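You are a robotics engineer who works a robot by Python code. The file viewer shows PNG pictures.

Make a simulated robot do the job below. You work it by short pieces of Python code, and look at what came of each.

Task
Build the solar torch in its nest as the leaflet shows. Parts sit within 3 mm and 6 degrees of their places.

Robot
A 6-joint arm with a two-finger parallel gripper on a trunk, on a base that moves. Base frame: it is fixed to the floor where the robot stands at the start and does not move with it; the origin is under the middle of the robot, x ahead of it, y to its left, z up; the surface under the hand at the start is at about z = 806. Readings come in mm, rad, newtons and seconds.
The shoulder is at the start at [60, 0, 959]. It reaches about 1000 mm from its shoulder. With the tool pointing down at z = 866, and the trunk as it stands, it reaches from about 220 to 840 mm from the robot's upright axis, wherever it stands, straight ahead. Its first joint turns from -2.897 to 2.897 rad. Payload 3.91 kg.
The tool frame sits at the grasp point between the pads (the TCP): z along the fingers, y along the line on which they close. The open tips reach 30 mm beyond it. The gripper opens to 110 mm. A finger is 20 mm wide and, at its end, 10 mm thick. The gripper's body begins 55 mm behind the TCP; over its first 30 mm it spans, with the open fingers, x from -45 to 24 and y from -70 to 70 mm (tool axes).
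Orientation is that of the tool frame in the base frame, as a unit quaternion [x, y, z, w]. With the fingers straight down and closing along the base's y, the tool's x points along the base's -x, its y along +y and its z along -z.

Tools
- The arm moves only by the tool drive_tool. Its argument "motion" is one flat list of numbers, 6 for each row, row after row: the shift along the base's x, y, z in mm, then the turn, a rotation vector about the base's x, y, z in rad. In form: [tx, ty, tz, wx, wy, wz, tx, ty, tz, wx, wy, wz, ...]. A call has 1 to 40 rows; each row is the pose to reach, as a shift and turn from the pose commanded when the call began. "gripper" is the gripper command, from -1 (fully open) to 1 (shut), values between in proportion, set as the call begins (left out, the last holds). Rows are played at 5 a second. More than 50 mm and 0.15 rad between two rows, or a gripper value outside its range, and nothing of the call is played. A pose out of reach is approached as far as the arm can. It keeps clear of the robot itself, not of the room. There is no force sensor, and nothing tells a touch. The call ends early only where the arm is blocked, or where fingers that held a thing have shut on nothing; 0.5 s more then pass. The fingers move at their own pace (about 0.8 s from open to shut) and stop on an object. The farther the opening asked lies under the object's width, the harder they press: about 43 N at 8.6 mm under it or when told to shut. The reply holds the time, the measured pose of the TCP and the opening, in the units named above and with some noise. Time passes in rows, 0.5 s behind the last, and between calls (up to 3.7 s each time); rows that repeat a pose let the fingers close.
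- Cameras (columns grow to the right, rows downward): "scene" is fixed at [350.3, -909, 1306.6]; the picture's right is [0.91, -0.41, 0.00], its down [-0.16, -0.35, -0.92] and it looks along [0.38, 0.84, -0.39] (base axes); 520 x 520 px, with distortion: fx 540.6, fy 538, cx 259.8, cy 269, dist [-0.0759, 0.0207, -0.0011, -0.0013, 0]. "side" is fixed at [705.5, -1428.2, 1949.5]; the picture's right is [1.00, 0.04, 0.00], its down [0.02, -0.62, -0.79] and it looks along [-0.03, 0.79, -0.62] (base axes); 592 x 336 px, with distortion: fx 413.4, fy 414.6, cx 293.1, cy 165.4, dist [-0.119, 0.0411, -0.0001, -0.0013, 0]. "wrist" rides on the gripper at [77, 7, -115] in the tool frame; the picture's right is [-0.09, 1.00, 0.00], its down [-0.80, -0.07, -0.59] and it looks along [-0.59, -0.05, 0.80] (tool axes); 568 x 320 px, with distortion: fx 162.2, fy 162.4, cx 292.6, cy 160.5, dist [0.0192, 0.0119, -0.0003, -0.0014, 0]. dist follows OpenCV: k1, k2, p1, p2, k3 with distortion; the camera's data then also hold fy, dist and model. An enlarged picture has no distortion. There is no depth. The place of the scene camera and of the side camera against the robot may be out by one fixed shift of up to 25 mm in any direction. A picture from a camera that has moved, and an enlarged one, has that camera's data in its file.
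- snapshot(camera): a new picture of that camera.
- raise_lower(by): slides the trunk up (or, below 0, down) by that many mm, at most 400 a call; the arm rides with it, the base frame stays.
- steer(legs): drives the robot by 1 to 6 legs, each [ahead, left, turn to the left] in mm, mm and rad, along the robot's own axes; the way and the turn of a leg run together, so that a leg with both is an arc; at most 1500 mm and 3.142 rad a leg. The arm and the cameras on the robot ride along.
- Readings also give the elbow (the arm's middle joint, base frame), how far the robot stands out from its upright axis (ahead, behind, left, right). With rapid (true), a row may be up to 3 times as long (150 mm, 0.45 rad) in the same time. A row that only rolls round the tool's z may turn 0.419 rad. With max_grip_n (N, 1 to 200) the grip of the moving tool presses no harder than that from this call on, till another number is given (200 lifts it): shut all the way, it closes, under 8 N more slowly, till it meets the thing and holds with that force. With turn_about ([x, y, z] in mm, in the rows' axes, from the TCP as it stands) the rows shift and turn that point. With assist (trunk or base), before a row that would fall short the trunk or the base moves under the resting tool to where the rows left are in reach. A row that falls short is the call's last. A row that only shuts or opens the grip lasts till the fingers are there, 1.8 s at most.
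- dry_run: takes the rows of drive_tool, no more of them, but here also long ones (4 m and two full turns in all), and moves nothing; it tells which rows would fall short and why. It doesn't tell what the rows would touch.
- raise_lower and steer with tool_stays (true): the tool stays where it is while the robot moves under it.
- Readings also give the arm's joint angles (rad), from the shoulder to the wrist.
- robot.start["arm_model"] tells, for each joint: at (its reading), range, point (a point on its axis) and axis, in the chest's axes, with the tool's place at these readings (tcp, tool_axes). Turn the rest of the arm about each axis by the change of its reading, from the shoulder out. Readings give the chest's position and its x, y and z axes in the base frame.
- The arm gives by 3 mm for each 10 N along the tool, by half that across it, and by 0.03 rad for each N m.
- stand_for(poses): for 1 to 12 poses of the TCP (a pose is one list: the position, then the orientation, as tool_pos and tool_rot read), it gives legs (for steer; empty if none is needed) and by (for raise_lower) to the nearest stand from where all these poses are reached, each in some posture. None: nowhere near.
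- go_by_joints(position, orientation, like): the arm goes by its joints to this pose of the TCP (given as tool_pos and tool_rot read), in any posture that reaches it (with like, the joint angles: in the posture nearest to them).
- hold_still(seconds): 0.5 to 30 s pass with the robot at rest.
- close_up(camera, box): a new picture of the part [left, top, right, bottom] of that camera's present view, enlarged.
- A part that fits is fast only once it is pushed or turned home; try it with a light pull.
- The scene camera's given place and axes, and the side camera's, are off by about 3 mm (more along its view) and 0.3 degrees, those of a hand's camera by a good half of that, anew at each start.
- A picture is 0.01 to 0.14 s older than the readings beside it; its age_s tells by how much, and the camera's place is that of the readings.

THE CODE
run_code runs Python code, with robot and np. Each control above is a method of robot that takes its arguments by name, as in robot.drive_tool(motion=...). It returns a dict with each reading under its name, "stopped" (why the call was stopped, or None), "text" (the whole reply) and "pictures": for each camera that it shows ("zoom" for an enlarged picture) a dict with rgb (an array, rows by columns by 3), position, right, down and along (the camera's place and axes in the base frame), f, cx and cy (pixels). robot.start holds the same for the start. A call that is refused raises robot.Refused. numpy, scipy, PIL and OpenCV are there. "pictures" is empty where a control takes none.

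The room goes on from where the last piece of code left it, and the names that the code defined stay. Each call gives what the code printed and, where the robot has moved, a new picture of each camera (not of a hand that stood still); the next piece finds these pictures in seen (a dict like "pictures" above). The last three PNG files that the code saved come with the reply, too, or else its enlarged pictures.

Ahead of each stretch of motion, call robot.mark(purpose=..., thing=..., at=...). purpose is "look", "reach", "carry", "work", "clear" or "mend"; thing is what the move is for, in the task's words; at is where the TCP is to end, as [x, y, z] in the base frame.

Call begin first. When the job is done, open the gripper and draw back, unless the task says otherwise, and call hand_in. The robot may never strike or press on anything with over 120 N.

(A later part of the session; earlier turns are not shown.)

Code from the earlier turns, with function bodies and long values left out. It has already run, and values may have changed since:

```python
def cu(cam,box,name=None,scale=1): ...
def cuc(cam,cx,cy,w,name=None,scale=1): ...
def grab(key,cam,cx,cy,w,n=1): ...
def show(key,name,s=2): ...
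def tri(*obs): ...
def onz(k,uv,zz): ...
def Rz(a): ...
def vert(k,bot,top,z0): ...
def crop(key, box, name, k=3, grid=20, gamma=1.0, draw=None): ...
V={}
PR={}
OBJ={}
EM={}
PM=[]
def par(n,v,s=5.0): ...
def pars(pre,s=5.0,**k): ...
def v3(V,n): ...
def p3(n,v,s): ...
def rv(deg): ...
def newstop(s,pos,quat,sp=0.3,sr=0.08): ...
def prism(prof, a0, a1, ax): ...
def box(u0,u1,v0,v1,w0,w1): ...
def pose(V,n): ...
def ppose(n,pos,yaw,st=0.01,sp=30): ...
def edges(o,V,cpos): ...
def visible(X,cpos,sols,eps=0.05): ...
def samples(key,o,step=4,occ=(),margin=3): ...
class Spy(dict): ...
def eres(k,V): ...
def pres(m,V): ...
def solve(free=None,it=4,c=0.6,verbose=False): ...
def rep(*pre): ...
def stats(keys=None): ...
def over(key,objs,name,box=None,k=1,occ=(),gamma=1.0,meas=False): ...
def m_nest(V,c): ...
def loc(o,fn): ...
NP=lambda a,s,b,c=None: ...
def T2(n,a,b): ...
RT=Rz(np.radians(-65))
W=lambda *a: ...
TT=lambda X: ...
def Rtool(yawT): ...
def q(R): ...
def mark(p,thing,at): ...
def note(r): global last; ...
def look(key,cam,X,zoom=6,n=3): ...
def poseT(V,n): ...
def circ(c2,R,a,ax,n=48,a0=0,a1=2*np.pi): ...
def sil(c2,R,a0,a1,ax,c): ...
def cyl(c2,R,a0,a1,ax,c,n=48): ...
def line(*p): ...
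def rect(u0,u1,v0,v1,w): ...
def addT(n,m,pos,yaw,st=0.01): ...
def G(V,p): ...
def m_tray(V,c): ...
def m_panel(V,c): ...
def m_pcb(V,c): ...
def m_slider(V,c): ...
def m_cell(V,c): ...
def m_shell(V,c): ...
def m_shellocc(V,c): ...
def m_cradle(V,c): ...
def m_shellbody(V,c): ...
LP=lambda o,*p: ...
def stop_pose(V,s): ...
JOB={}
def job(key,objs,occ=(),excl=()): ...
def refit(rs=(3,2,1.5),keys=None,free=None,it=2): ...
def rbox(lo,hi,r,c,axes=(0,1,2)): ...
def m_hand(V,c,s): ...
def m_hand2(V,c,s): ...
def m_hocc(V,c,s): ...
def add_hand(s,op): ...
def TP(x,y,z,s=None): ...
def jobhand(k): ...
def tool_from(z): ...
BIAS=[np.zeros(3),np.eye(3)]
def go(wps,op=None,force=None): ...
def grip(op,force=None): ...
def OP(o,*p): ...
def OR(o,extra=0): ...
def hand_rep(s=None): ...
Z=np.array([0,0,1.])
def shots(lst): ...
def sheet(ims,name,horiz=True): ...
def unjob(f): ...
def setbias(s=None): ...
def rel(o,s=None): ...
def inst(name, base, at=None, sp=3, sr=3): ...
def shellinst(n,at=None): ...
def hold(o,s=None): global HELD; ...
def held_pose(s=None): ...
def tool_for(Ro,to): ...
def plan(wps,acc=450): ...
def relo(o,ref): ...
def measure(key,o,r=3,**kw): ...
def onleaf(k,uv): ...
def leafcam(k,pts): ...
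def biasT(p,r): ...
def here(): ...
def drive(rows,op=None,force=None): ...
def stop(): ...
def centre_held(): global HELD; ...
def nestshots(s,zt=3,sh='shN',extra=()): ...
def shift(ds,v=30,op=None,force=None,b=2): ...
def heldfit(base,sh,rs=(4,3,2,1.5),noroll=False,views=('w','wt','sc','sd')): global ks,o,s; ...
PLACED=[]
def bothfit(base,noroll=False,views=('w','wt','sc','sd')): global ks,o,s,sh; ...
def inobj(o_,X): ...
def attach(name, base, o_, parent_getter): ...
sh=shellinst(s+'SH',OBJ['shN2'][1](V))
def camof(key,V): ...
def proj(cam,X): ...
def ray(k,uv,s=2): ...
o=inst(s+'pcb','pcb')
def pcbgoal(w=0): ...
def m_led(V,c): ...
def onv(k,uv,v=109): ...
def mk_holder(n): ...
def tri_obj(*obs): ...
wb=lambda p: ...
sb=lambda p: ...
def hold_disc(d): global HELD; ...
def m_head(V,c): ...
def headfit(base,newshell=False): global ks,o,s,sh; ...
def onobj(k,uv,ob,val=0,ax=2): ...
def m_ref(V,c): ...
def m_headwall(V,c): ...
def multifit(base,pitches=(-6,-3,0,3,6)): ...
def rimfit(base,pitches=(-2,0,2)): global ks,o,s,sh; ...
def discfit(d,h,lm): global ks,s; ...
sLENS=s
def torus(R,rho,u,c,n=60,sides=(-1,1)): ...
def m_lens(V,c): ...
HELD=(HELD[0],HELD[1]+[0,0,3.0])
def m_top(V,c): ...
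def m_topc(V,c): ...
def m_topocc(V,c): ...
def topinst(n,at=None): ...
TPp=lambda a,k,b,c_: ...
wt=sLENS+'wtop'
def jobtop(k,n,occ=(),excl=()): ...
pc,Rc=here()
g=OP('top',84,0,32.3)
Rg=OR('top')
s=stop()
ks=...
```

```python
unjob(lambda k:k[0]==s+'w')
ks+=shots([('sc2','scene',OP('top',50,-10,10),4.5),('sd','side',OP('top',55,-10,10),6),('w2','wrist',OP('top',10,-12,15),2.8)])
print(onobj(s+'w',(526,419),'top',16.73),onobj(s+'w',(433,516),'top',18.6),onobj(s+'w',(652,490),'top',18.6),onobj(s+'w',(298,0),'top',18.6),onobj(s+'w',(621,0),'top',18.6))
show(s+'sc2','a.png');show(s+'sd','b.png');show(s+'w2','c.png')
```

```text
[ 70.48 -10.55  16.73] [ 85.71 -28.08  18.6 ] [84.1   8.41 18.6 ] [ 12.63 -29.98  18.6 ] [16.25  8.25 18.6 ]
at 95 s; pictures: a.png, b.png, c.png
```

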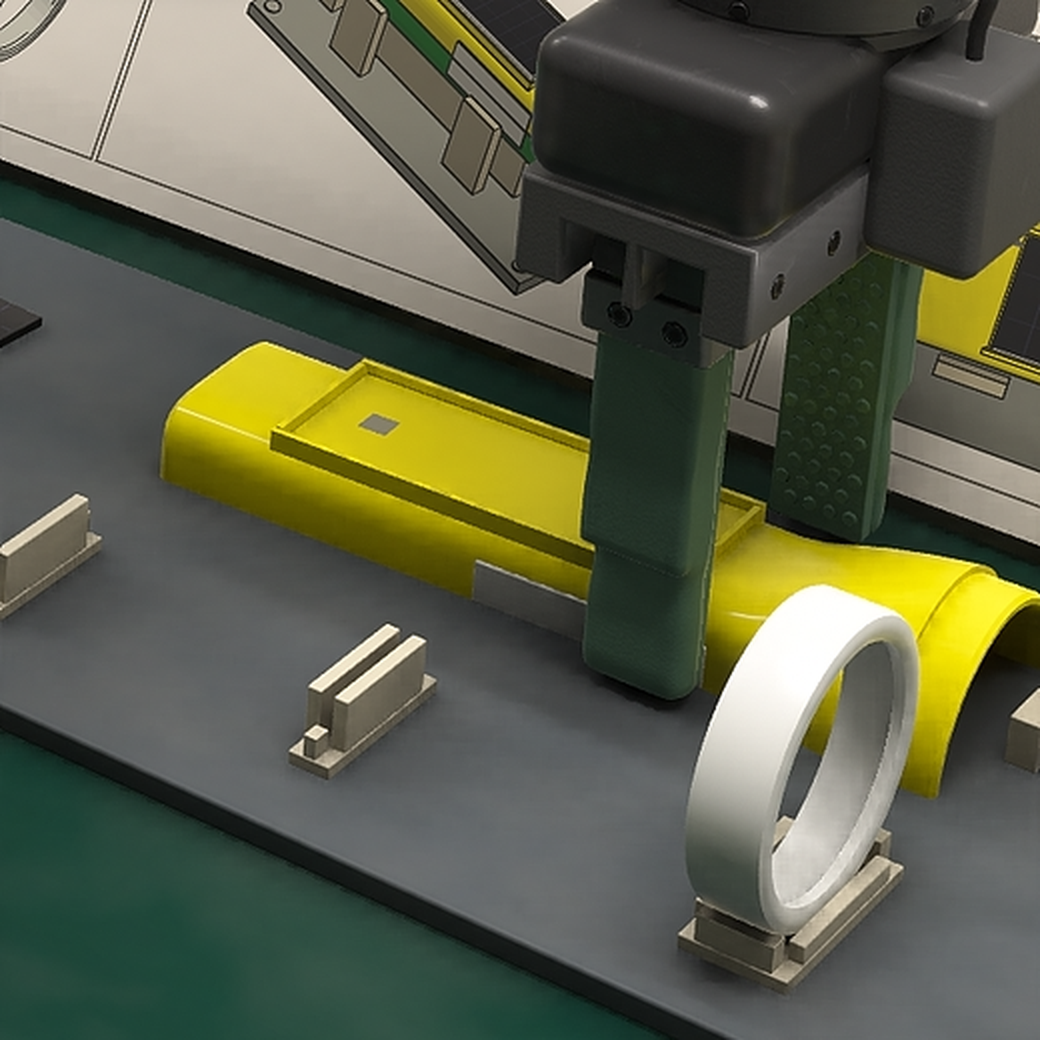

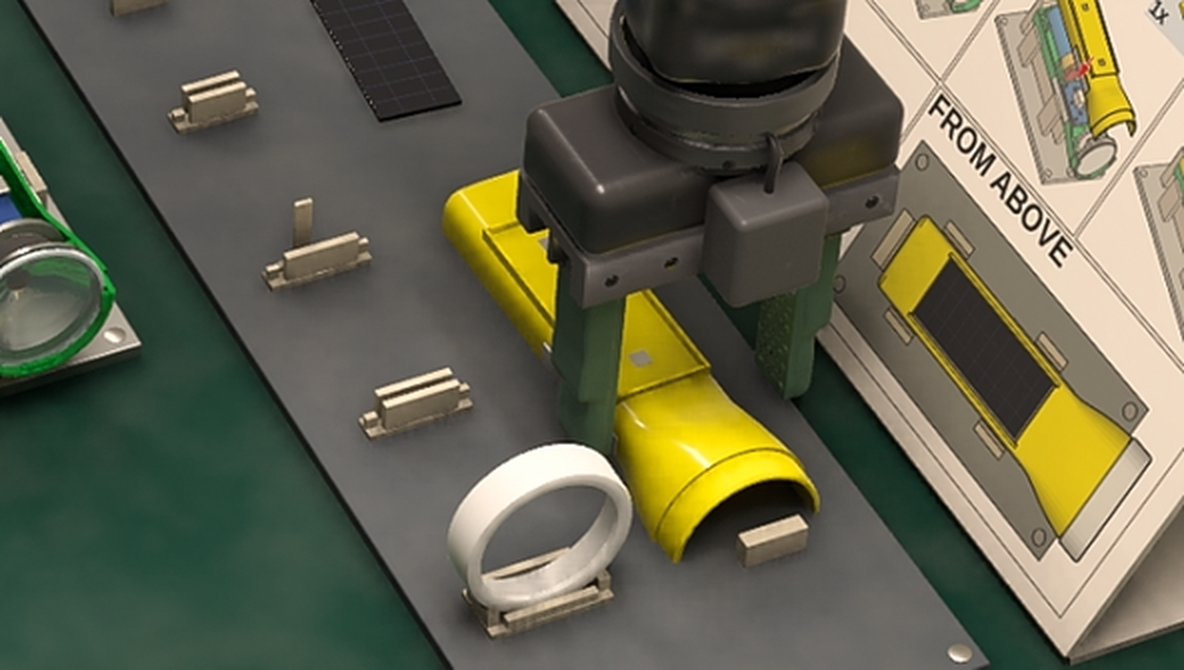

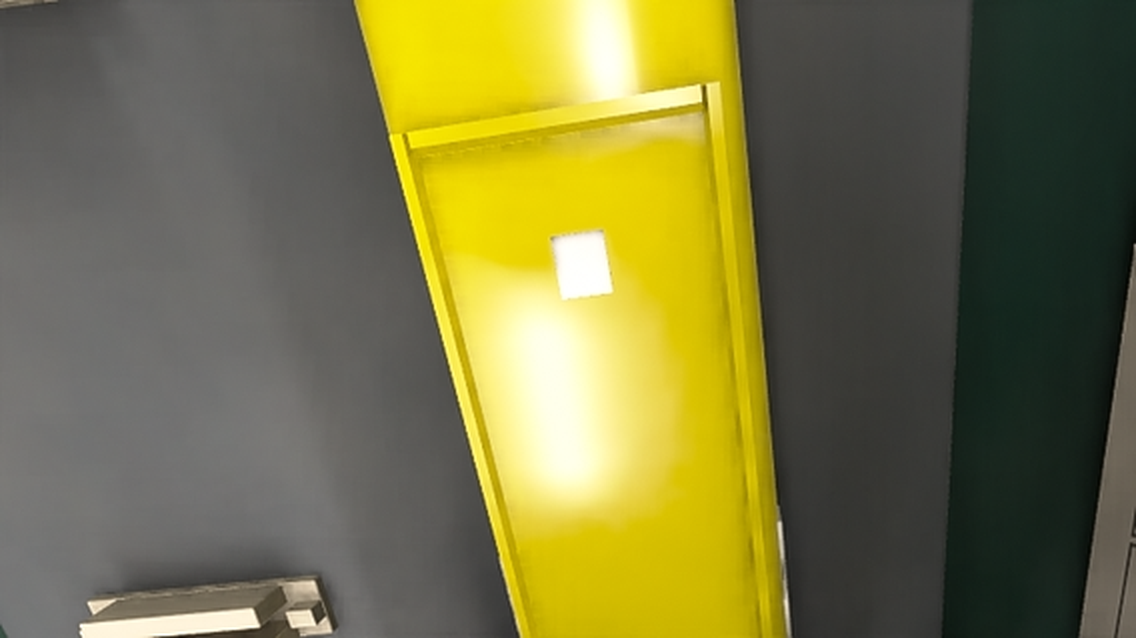

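```python
import inspect
import time
rep('TP.'); 
print([k for k in JOB if k[0].startswith(s)], PM)
R0,t0=OBJ['top'][1](V)
R1=Rz(np.radians(2))@R0
c1=R0@np.array([70.48,-10.55,0])+t0
t1=c1-R1@np.array([98.57,0,0])
topinst('top2',(R1,t1))
rep('top2.')
```

```text
TP. f0=24.46(0.04) f1=112.59(0.04) fv=18.00(0.02) fb=14.31(0.05) fh=18.59(0.04) gv=20.49(0.04) gh=9.15(0.05) ri=24.79(0.04) r2=28.11(0.04) st=158.25(0.03) c0=38.40(0.04) c1=98.57(0.04) cs=3.05(0.02) cw=16.73(0.03)
[('s36_wp', 'hlens'), ('s36_sc', 'hand_s36_'), ('s36_sc', 'hand2_s36_')] []
top2. x=141.19(-1.00) y=176.25(-1.00) z=3.29(-1.00) yaw=2.07(-1.00) roll=0.00(-1.00) pitch=0.00(-1.00)
at 95 s; pictures: none, as the robot has not moved
```

```python
g=G(V,'TP')
PM[:]=[(s+'w',LP('top2',g('c1'),0,g('cw')),(526,419),2),(s+'w2',LP('top2',g('c0'),0,g('cw')),(581,264),2),(s+'sc2',LP('top2',g('c0'),0,g('cw')),(376,424),2),(s+'sd',LP('top2',g('c1'),0,g('cw')),(640,358),3)]
solve(['top2']);rep('top2.')
print([np.round(pres(m,V)[0],1) for m in PM])
PM[:]=[]
for k in ('w','w2','sc2'):
    over(s+k,['top2','top2c'],f'o_{k}.png',occ=['hocc_'+s])
```

```text
top2. x=141.26(0.41) y=176.71(1.10) z=3.31(1.36) yaw=1.80(0.68) roll=-0.13(2.89) pitch=0.05(1.24)
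[array([0.2, 0.2]), array([-0.5, -0.6]), array([1.2, 0.2]), array([-0.3,  0.4])]
at 95 s; pictures: o_w.png, o_w2.png, o_sc2.png
```

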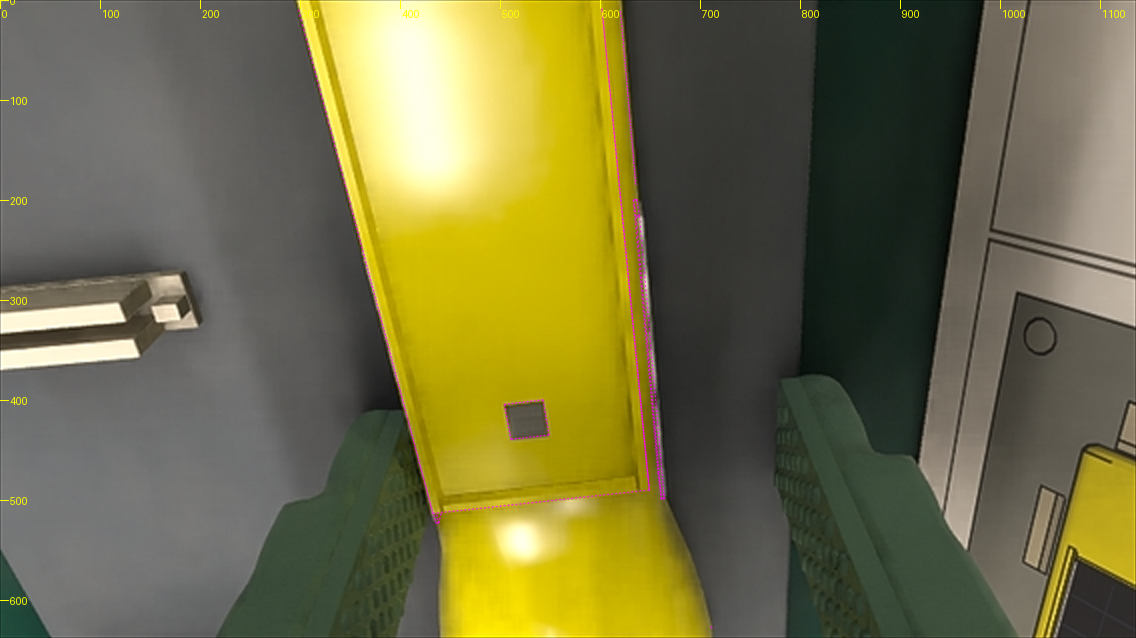

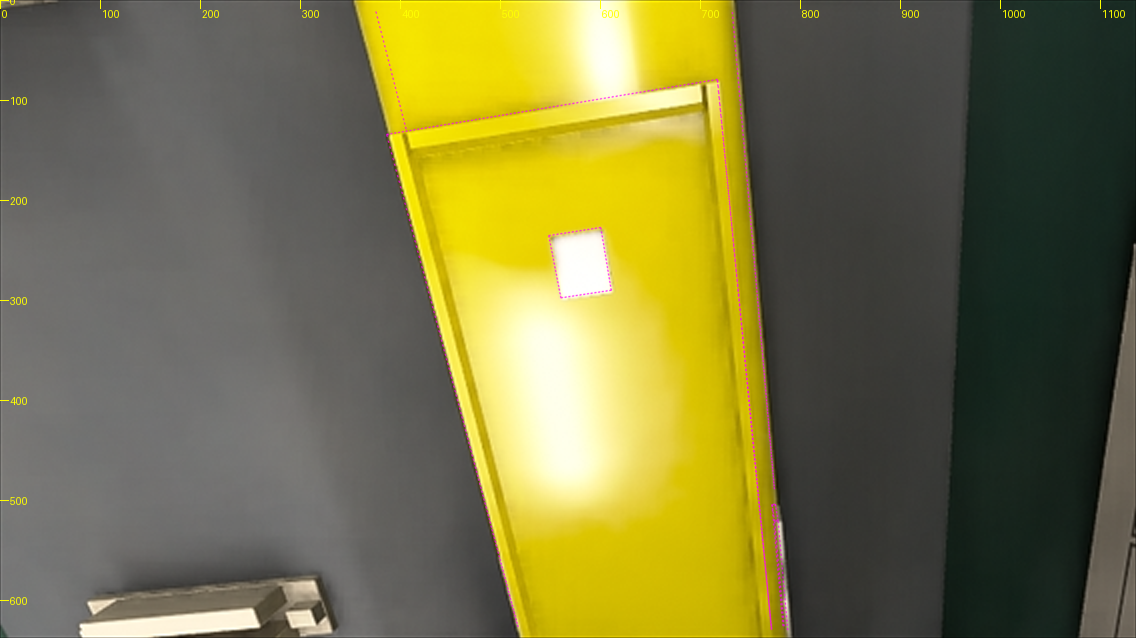

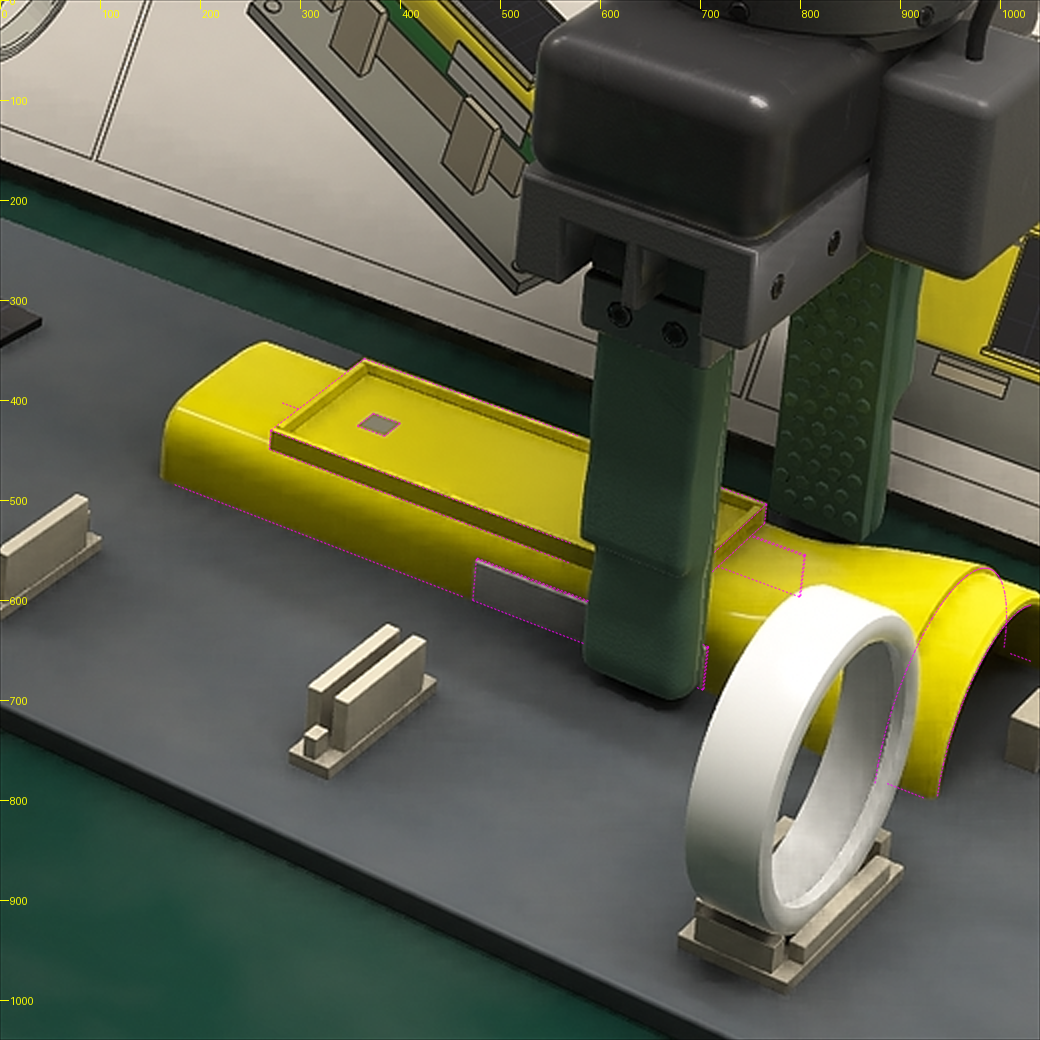

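```python
jobtop(s+'w','top2',['hocc_'+s]);jobtop(s+'w2','top2',['hocc_'+s]);jobtop(s+'sc2','top2',['hbig_'+s],[(680,580,925,940)])
refit((3,2,1.5),keys=[s+'w',s+'w2',s+'sc2'],free=['top2'])
rep('top2.');stats([k for k in EM if k[1].startswith('top2')]);rel('top2');hand_rep()
print(TT(here()[0]), BIAS[0]@RT)
relo(sh,'nest'); rep(sh+'.'); rep('SH.')
```

```text
top2. x=141.39(0.02) y=177.07(0.03) z=3.31(0.05) yaw=1.66(0.02) roll=0.23(0.08) pitch=-0.05(0.03)
('s36_w', 'top2') 303 med 0.17; ('s36_w', 'top2c') 18 med 0.07; ('s36_w2', 'top2') 300 med 0.12; ('s36_w2', 'top2c') 29 med 0.26; ('s36_sc2', 'top2') 225 med 0.11; ('s36_sc2', 'top2c') 14 med 0.17; 
tips in top2 frame [111.69   9.5    2.26] roll,pitch,yaw [-0.27  0.03 -1.99]
s36_ TCP T [252.74 189.81  35.7 ] fit-read [-0.3  -0.31 -0.47] [-0.08 -0.08 -0.18] fit-cmd [-0.46 -0.56 -1.19] [-0.34 -0.27 -0.4 ] op 63.24
[253.2  190.37  35.59] [ 0.   0.  -1.3]
s35_SH in nest [-0.11  0.12 40.1 ] roll,pitch,yaw [-0.11  0.02 -0.01]
s35_SH. x=-2.04(0.02) y=-1.53(0.05) z=43.49(0.04) yaw=-0.02(0.03) roll=-0.12(0.04) pitch=0.01(0.03)
SH. r0=73.16(0.04) r1=76.29(0.04) fl=-6.37(0.01) rh=9.07(0.01) rcu=1.19(0.01) rc=2.49(0.02) rv=7.35(0.01) t0=3.92(0.02) t1=7.00(0.02) g0=72.18(0.04) g1=120.42(0.06) vo=20.56(0.01) vi=18.47(0.01) gv=20.82(0.01) gb=-8.92(0.01) gt=0.36(0.01) L=168.69(0.08) R=26.88(0.02) p0=84.64(0.04) p1=120.65(0.06) pv=9.80(0.01) pr=2.44(0.00) ph=-3.97(0.01) h0=97.66(0.05) h1=117.62(0.06) hv=4.73(0.01) hw=-14.48(0.02)
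at 95 s; pictures: none, as the robot has not moved
```

```python
for uv in [(186,272),(201,324)]: print(TT(OP('top2',*onobj(s+'w',uv,'top2',1.5))))
for uv in [(436,682),(329,770),(290,750)]: print(TT(OP('top2',*onobj(s+'sc2',uv,'top2',1.5))))
rep('hlens.')
for u in(84,90,96): print(u,TT(OP('top2',u-10,-31.6-10.5,0)),TT(OP('top2',u+10,-31.6-10.5,0)))
```

```text
[216.77 127.65   4.66]
[225.26 127.1    4.67]
[224.41 128.06   4.67]
[224.39  91.45   4.52]
[215.62  92.16   4.52]
hlens. x=220.83(0.11) y=108.50(0.09) z=3.47(0.08) yaw=-0.01(0.06) roll=0.00(0.01) pitch=-0.00(0.01)
84 [216.58 137.13   3.2 ] [236.57 137.71   3.22]
90 [222.57 137.3    3.21] [242.57 137.88   3.22]
96 [228.57 137.47   3.21] [248.56 138.05   3.23]
at 95 s; pictures: none, as the robot has not moved
```

```python
setbias()
tp=OP('top2',84,0,32.3)
mark('mend','upper shell',tp)
go([(tp,OR('top2'),60,2)])
def topfit(prev,views=('w','w2','sc2'),extra=(),excl={}):
    global s,o,ks
    s=stop();o=topinst(s+'TOP',prev() if callable(prev) else prev)
    ks=shots([('w','wrist',TP(0,0,15),3.2),('w2','wrist',OP(o,45,0,15),3.2),('sc','scene',TP(0,0,8),6),('sc2','scene',OP(o,85,0,15),4.2),('sd','side',OP(o,85,0,15),6)])
    jobhand(s+'sc')
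    for k in views: jobtop(s+k,o,[('hocc_' if k[0]=='w' else 'hbig_')+s,*extra],excl.get(k,()))
    refit((5,3,2,1.5),keys=ks,free=[s]);stats([k for k in EM if k[0] in ks]);hand_rep();rel(o);rep(o+'.')
topfit(OBJ['top2'][1](V))
over(s+'w',[o,o+'c'],'o_w.png',occ=['hocc_'+s])
over(s+'sc2',[o,o+'c'],'o_sc2.png',occ=['hocc_'+s])
```

```text
t=96.3 rows=5 T=[225.91 180.87  35.5 ] read-cmd=[ 0.12  0.94 -1.37] rot=[-0.28  0.05  0.11] open=61.8 stopped=None
('s37_sc', 'hand_s37_') 117 med 0.19; ('s37_sc', 'hand2_s37_') 94 med 0.25; ('s37_w', 's37_TOP') 128 med 0.62; ('s37_w', 's37_TOPc') 16 med 0.61; ('s37_w2', 's37_TOP') 162 med 0.66; ('s37_w2', 's37_TOPc') 11 med 0.75; ('s37_sc2', 's37_TOP') 242 med 0.27; ('s37_sc2', 's37_TOPc') 18 med 0.09; 
s37_ TCP T [225.79 179.53  35.34] fit-read [ 0.78  0.02 -0.22] [ 0.05 -0.    0.02] fit-cmd [ 0.   -0.4  -1.53] [-0.33 -0.12 -0.02] op 63.58
tips in s37_TOP frame [83.76  0.33  1.88] roll,pitch,yaw [0.36 0.67 1.03]
s37_TOP. x=142.00(0.12) y=177.72(0.23) z=2.70(0.16) yaw=1.01(0.05) roll=-0.34(0.12) pitch=-0.52(0.04)
at 96 s; pictures: scene, wrist, side, o_w.png, o_sc2.png
```

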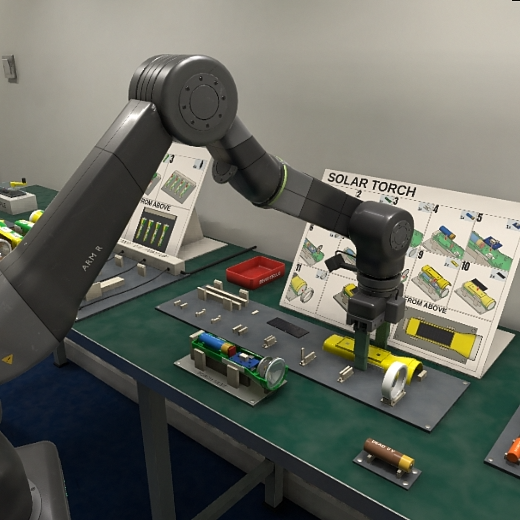

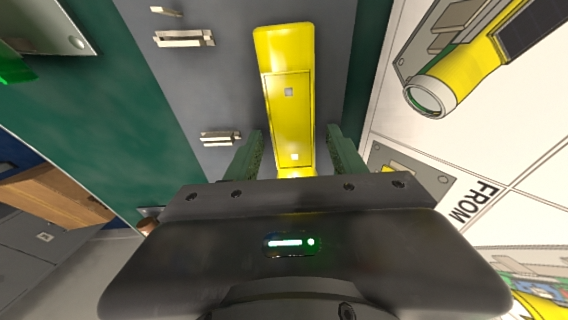

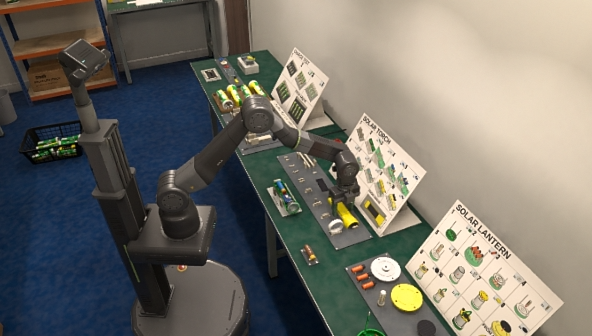

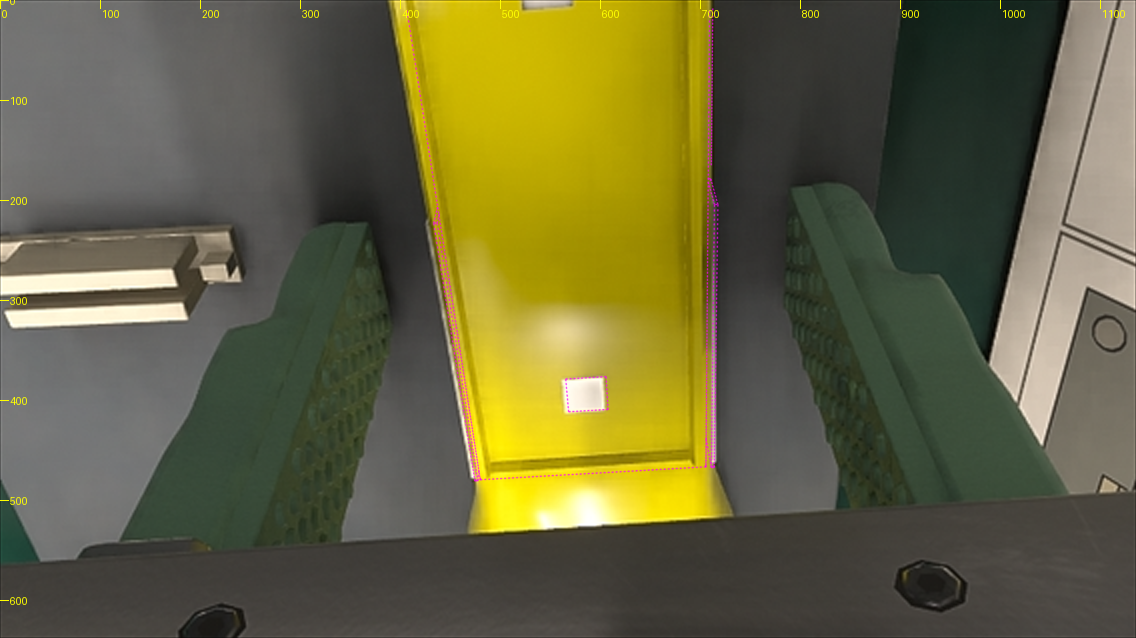

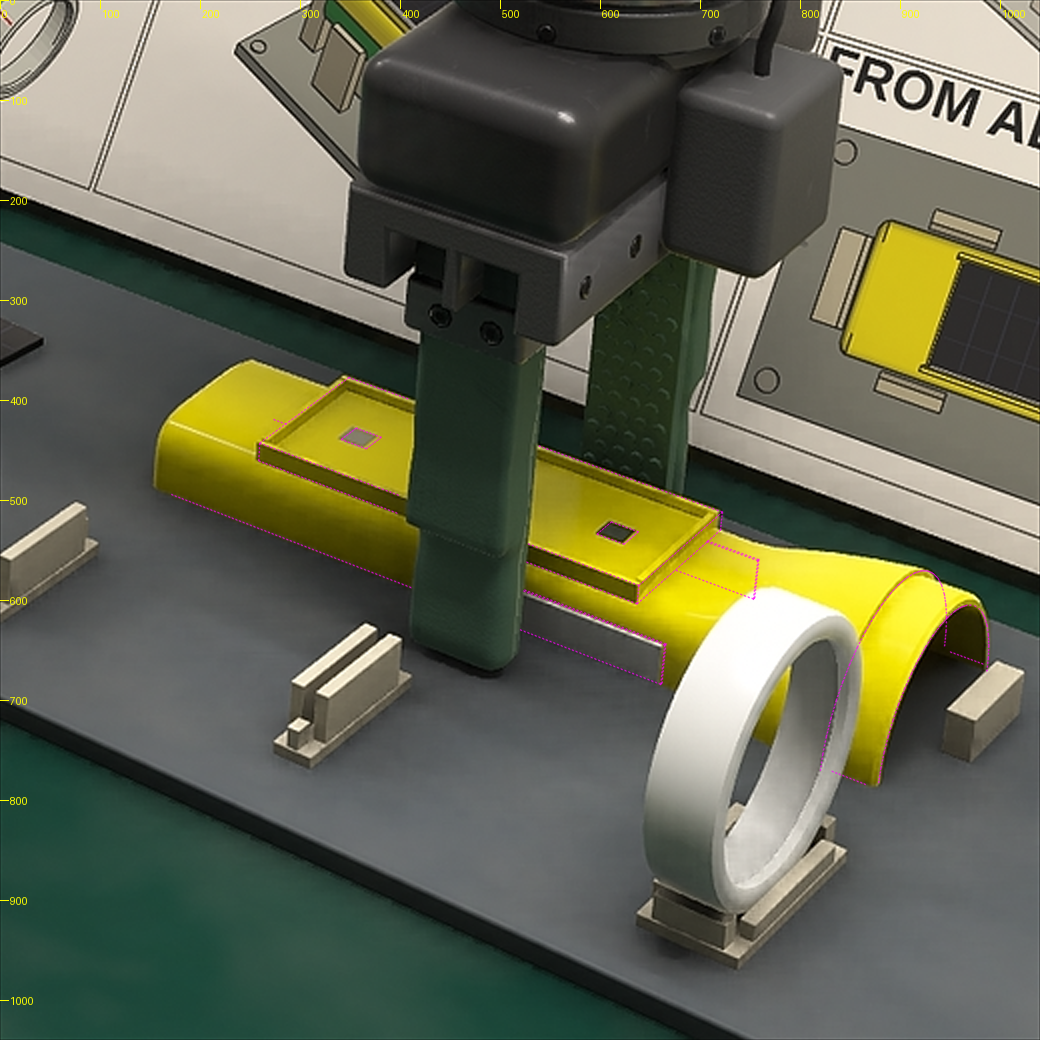

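```python
unjob(lambda k:k[0].startswith(s) and 'TOP' in k[1])
for n in V:
    if n.startswith(s+'.'): V[n]=PR[n][0]
for k in ('w','w2'): jobtop(s+k,'top2',['hocc_'+s])
refit((8,5,3,2,1.5),keys=ks,free=[s+'.']);stats([k for k in EM if k[0] in ks]);hand_rep();rel('top2')
hold('top2');centre_held()
R_,t_=stop_pose(V,s);e=inobj('top2',t_+R_@[0,0,30])
assert abs(e[1])<1.2 and 1<e[2]<3.5
mark('reach','upper shell',here()[0])
r=grip(0,40)
assert 36<r['opening']<43
biasT([-0.5,-0.3,-1.1],[-0.25,-0.2,0])
Rs,ts=OBJ[sh][1](V)
p1,R1=tool_for(Rs,ts+Z*13)
p0,R0=here()
mark('carry','upper shell',p1-Z*13)
go([(p0+Z*84,R0,140,28),(p1+Z*32,R1,220,22),(p1,R1,70,2)])
```

```text
('s37_sc', 'hand_s37_') 112 med 0.19; ('s37_sc', 'hand2_s37_') 96 med 0.19; ('s37_w', 'top2') 174 med 0.32; ('s37_w', 'top2c') 19 med 0.24; ('s37_w2', 'top2') 183 med 0.42; ('s37_w2', 'top2c') 27 med 0.40; 
s37_ TCP T [225.44 180.27  34.69] fit-read [ 0.42  0.75 -0.87] [-0.08 -0.03 -0.22] fit-cmd [-0.35  0.34 -2.18] [-0.46 -0.15 -0.25] op 63.18
tips in top2 frame [84.04  0.71  1.31] roll,pitch,yaw [-0.35  0.17  0.15]
t=97.6 rows=1 T=[226.05 180.7   36.  ] read-cmd=[ 0.26  0.77 -0.87] rot=[-0.21 -0.46  0.01] open=39.2 stopped=None
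t=100.7 rows=14 T=[82.08 -1.2  87.8 ] read-cmd=[-0.51 -0.42 -1.08] rot=[ 0.15 -0.29  0.03] open=39.2 stopped=None
at 101 s; pictures: scene, wrist, side
```

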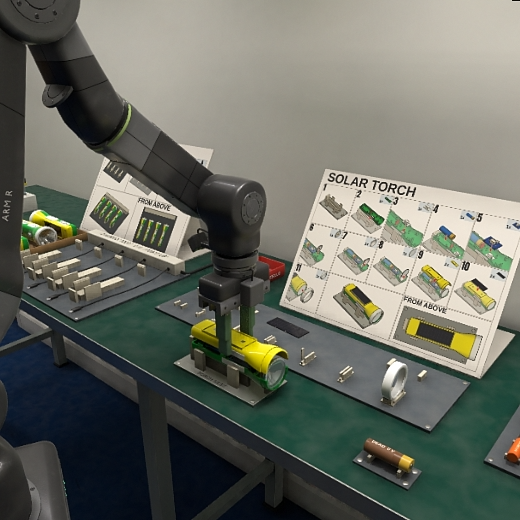

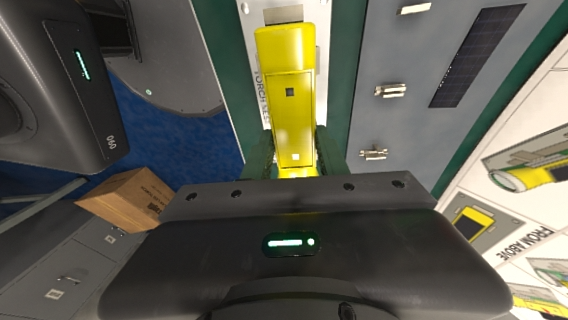

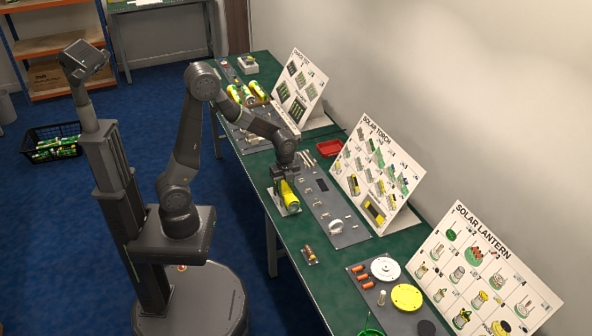

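```python
def topshots():
    return shots([('w','wrist',TP(0,0,15),3.2),('wt','wrist',OP(o,25,0,0),2.4),('sc','scene',TP(0,0,8),6),('sa','scene',OP(o,45,0,0),6),('sb','scene',OP(o,130,0,0),6),('sd','side',OP(o,85,0,5),6)])
def heldtop(newsh=False):
    global s,o,ks,sh
    s=stop();o=topinst(s+'TOP',held_pose())
    if newsh: sh=shellinst(s+'SH',OBJ[sh][1](V))
    ks=topshots()
    jobhand(s+'sc');job(s+'wt',['nest'],['hbig_'+s,sh+'body',o+'occ',o])
    refit((8,5,3),keys=ks,free=[s+'.']);topinst(o,held_pose())
    for k in('w','wt','sa','sb','sd'): jobtop(s+k,o,[('hocc_' if k[0]=='w' else 'hbig_')+s])
    for k in('sa','sb'): job(s+k,[sh],['hbig_'+s,sh+'occ','nest',o+'occ']+PLACED)
    refit((6,4,3,2,1.5),keys=ks,free=[s]);stats([k for k in EM if k[0] in ks]);hand_rep();rel(o);relo(o,sh);relo(sh,'nest');hold(o)
heldtop()
over(s+'wt',[o,o+'c','nest'],'o_w.png',occ=['hocc_'+s])
over(s+'sa',[o,o+'c',sh],'o_sa.png',occ=['hocc_'+s,o+'occ',sh+'occ'])
over(s+'sb',[o,o+'c',sh],'o_sb.png',occ=['hocc_'+s,o+'occ',sh+'occ'])
```

```text
('s38_sc', 'hand_s38_') 134 med 0.13; ('s38_sc', 'hand2_s38_') 92 med 0.32; ('s38_wt', 'nest') 247 med 0.10; ('s38_w', 's38_TOP') 180 med 0.44; ('s38_w', 's38_TOPc') 21 med 0.42; ('s38_wt', 's38_TOP') 78 med 0.46; ('s38_wt', 's38_TOPc') 20 med 0.51; ('s38_sa', 's38_TOP') 231 med 0.26; ('s38_sa', 's38_TOPc') 18 med 0.21; ('s38_sb', 's38_TOP') 282 med 0.25; ('s38_sb', 's38_TOPc') 18 med 0.12; ('s38_sd', 's38_TOP') 120 med 0.26; ('s38_sd', 's38_TOPc') 6 med 0.24; ('s38_sa', 's35_SH') 210 med 0.25; ('s38_sb', 's35_SH') 186 med 0.15; 
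s38_ TCP T [82.08 -1.16 88.06] fit-read [0.07 1.12 0.12] [-0.07 -0.15 -0.01] fit-cmd [-0.51 -0.38 -0.82] [ 0.02 -0.29 -0.06] op 40.98
tips in s38_TOP frame [83.78  0.08  1.51] roll,pitch,yaw [0.31 0.3  0.48]
s38_TOP in s35_SH [ 0.3   0.74 12.75] roll,pitch,yaw [-0.38 -0.22 -0.39]
s35_SH in nest [-0.11  0.12 40.1 ] roll,pitch,yaw [-0.11  0.02 -0.01]
at 101 s; pictures: o_w.png, o_sa.png, o_sb.png
```

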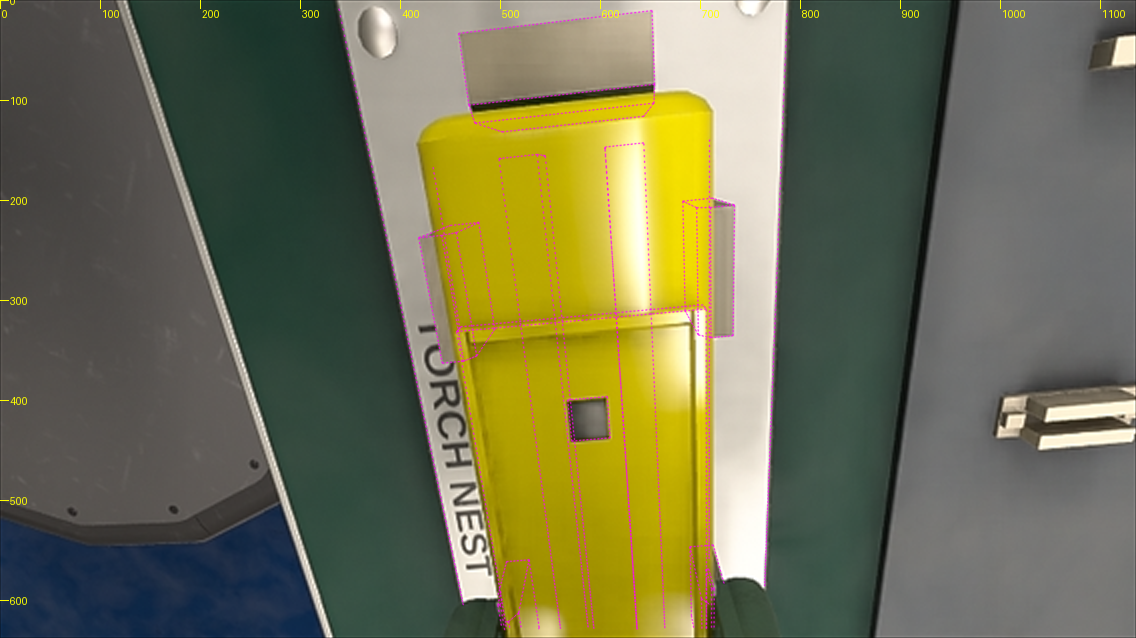

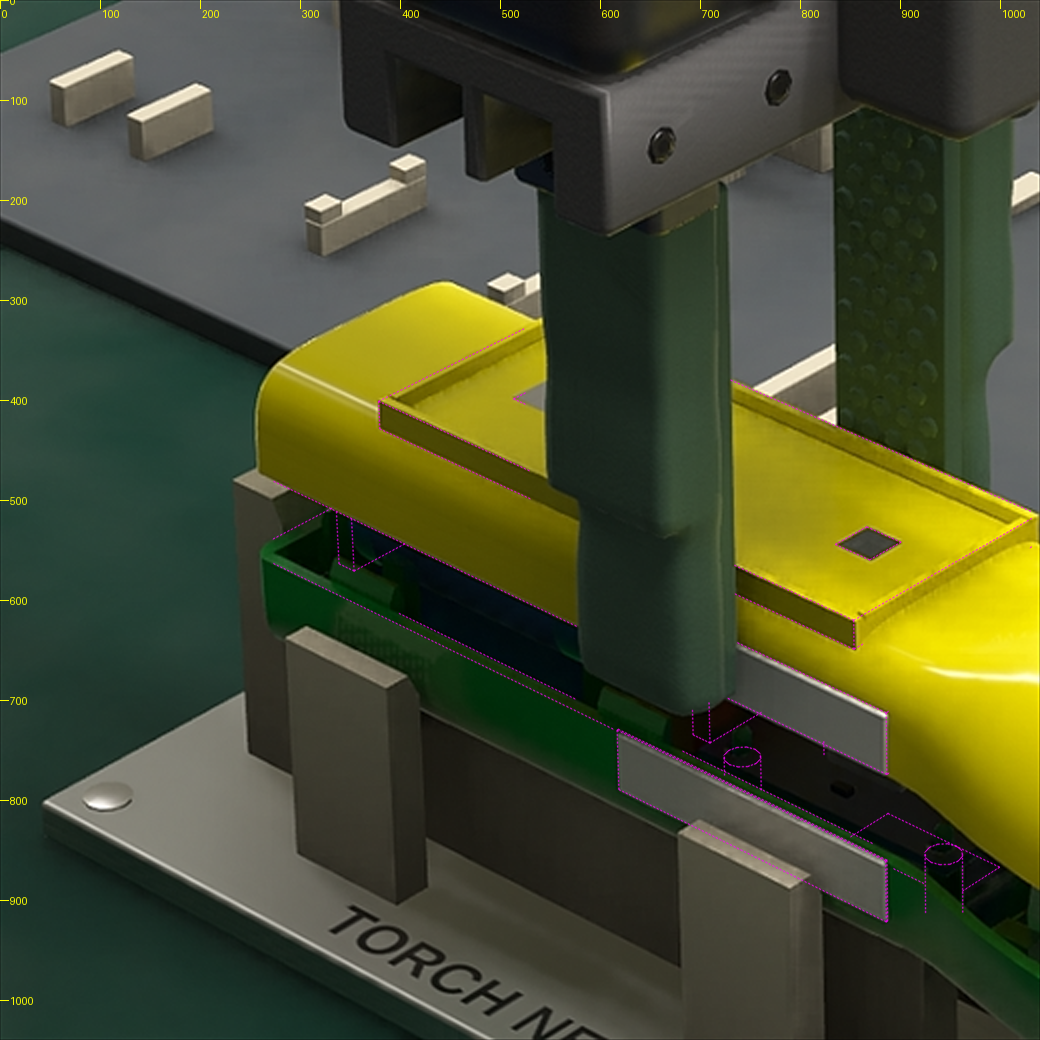

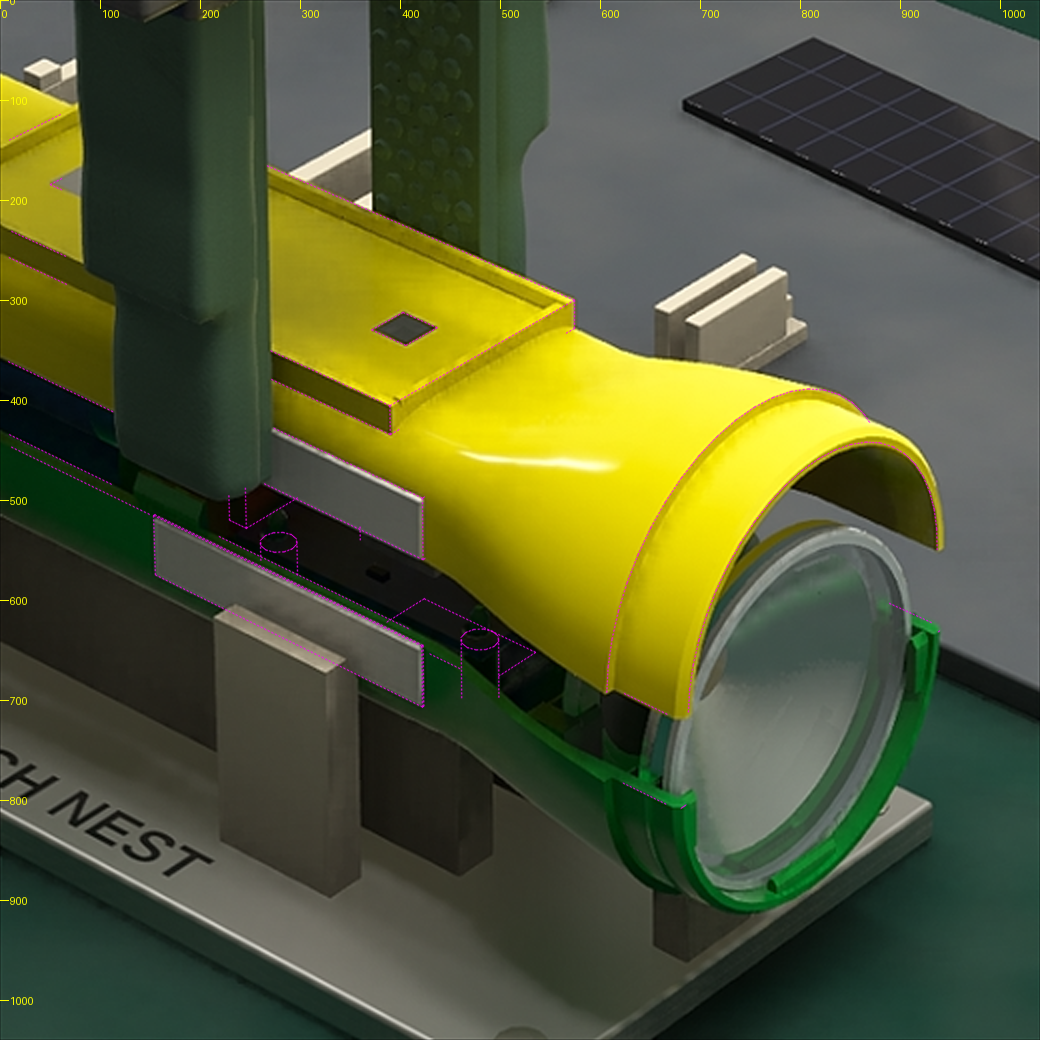

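```python
over(s+'wt',[o,o+'c'],'o_a.png',box=(400,70,760,470),k=3,occ=['hocc_'+s,o+'occ'],meas=True)
over(s+'w',[o,o+'c'],'o_b.png',box=(400,150,760,520),k=3,occ=['hocc_'+s,o+'occ'],meas=True)
```

```text
at 101 s; pictures: o_a.png, o_b.png
```

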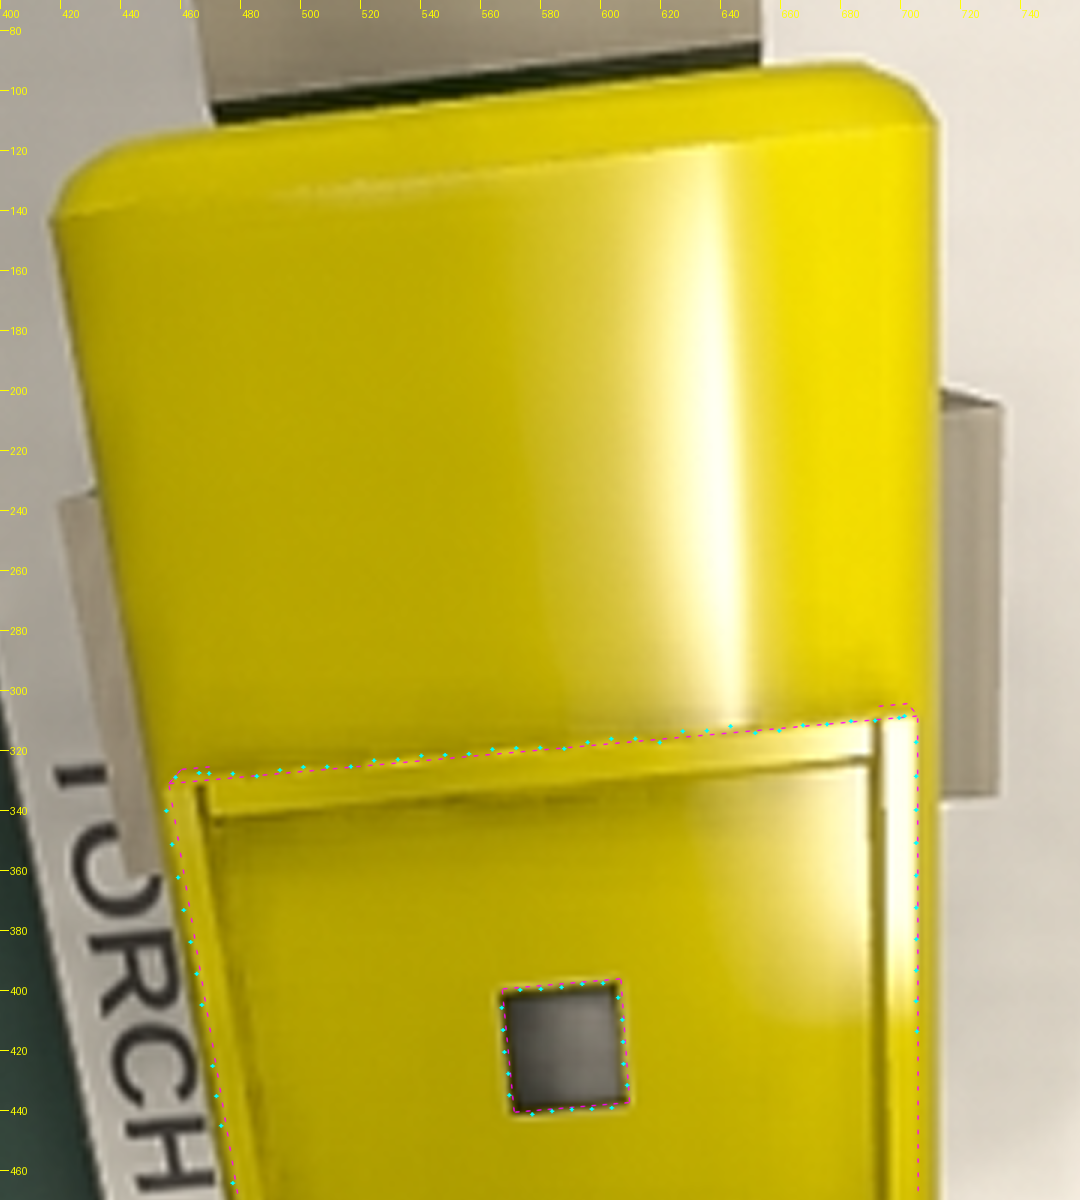

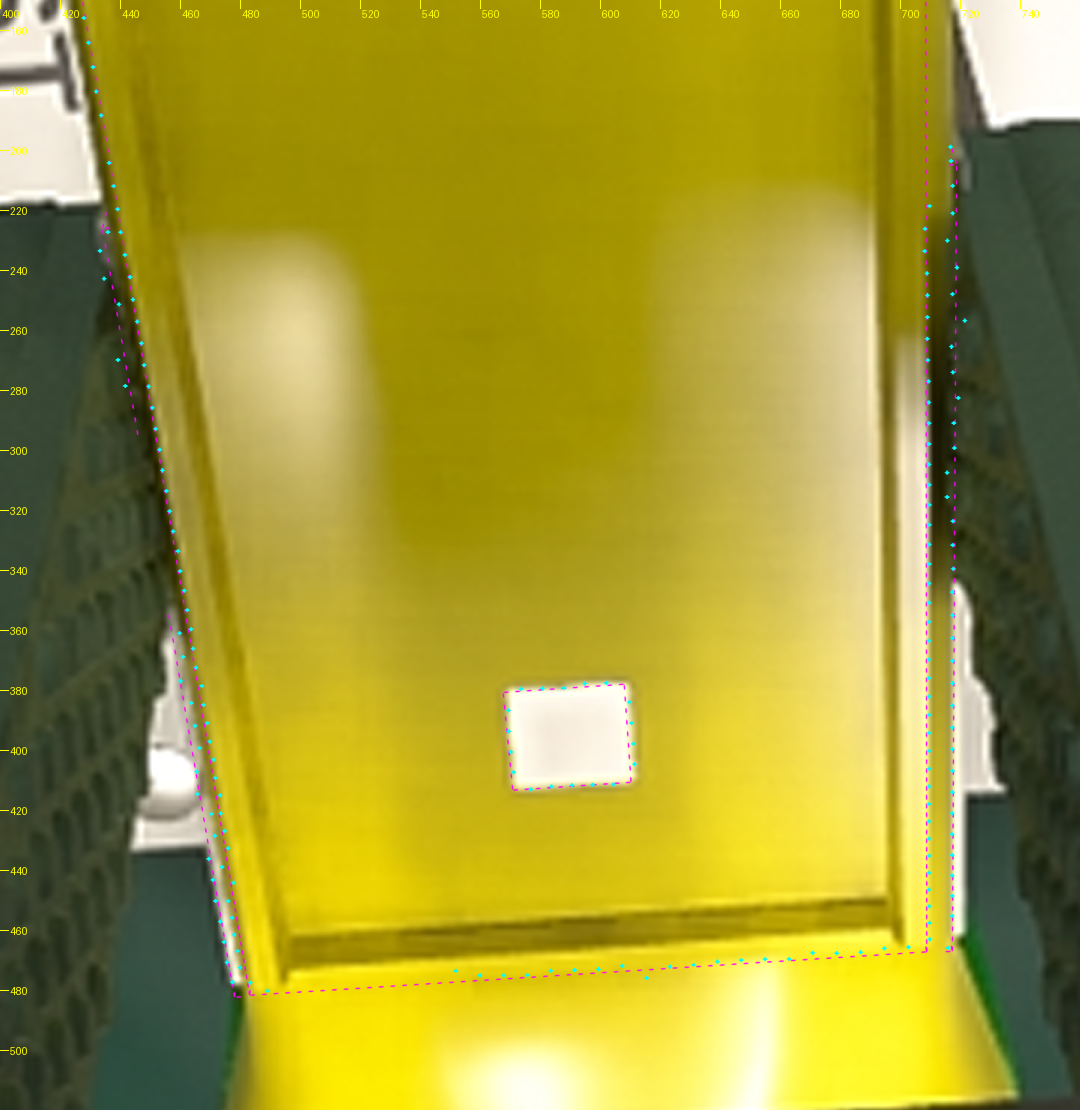

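```python
pars('TS',1.0,l=-20.7,r=20.6,t=0.0)
def m_tops(V,c):
    g=G(V,'TS');return [],[line((1.5,g('l'),8),(68,g('l'),8)),line((1.5,g('r'),8),(68,g('r'),8))]
OBJ[o+'s']=(m_tops,OBJ[o][1]);job(s+'wt',[o+'s'],['hocc_'+s])
refit((4,3,2,1.5),keys=ks+['s36_w','s36_w2','s36_sc2','s37_w','s37_w2'],free=[s,'TS.','TP.','top2.','s37_.'])
stats([k for k in EM if k[0] in ks]);hand_rep();rel(o);relo(o,sh);rep('TP.','TS.')
for u in(0,20,74,165):print(u,inobj(sh,OP(o,u,0,0)))
over(s+'wt',[o,o+'c',o+'s'],'o_a.png',box=(400,70,760,600),k=2,occ=['hocc_'+s],meas=True)
print(onobj(s+'wt',(570,104),o,16.4),onobj(s+'wt',(418,142),o,8),onobj(s+'wt',(712,110),o,8))
```

```text
('s38_sc', 'hand_s38_') 133 med 0.15; ('s38_sc', 'hand2_s38_') 92 med 0.33; ('s38_wt', 'nest') 247 med 0.09; ('s38_w', 's38_TOP') 155 med 0.14; ('s38_w', 's38_TOPc') 22 med 0.12; ('s38_wt', 's38_TOP') 82 med 0.28; ('s38_wt', 's38_TOPc') 20 med 0.11; ('s38_sa', 's38_TOP') 234 med 0.13; ('s38_sa', 's38_TOPc') 20 med 0.10; ('s38_sb', 's38_TOP') 283 med 0.16; ('s38_sb', 's38_TOPc') 20 med 0.13; ('s38_sd', 's38_TOP') 119 med 0.11; ('s38_sd', 's38_TOPc') 5 med 0.26; ('s38_sa', 's35_SH') 210 med 0.25; ('s38_sb', 's35_SH') 186 med 0.15; ('s38_wt', 's38_TOPs') 114 med 0.11; 
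s38_ TCP T [82.15 -1.23 88.1 ] fit-read [0.13 1.05 0.15] [-0.03 -0.08 -0.  ] fit-cmd [-0.44 -0.45 -0.79] [ 0.06 -0.22 -0.06] op 40.97
tips in s38_TOP frame [83.89 -0.03  1.55] roll,pitch,yaw [0.25 0.02 0.2 ]
s38_TOP in s35_SH [ 0.21  0.41 13.26] roll,pitch,yaw [-0.29  0.13 -0.11]
TP. f0=24.52(0.02) f1=112.57(0.02) fv=18.00(0.01) fb=14.30(0.03) fh=18.59(0.02) gv=20.82(0.01) gh=9.40(0.03) ri=24.71(0.02) r2=28.24(0.02) st=157.81(0.02) c0=38.51(0.02) c1=98.58(0.02) cs=3.08(0.01) cw=16.76(0.02)
TS. l=-20.54(0.06) r=20.39(0.06) t=0.00(-1.00)
0 [ 0.21  0.41 13.26]
20 [20.21  0.37 13.22]
74 [74.21  0.26 13.09]
165 [165.21   0.08  12.89]
[ 0.39  1.28 16.4 ] [  2.27 -20.35   8.  ] [ 2.22 20.29  8.  ]
at 101 s; pictures: o_a.png
```

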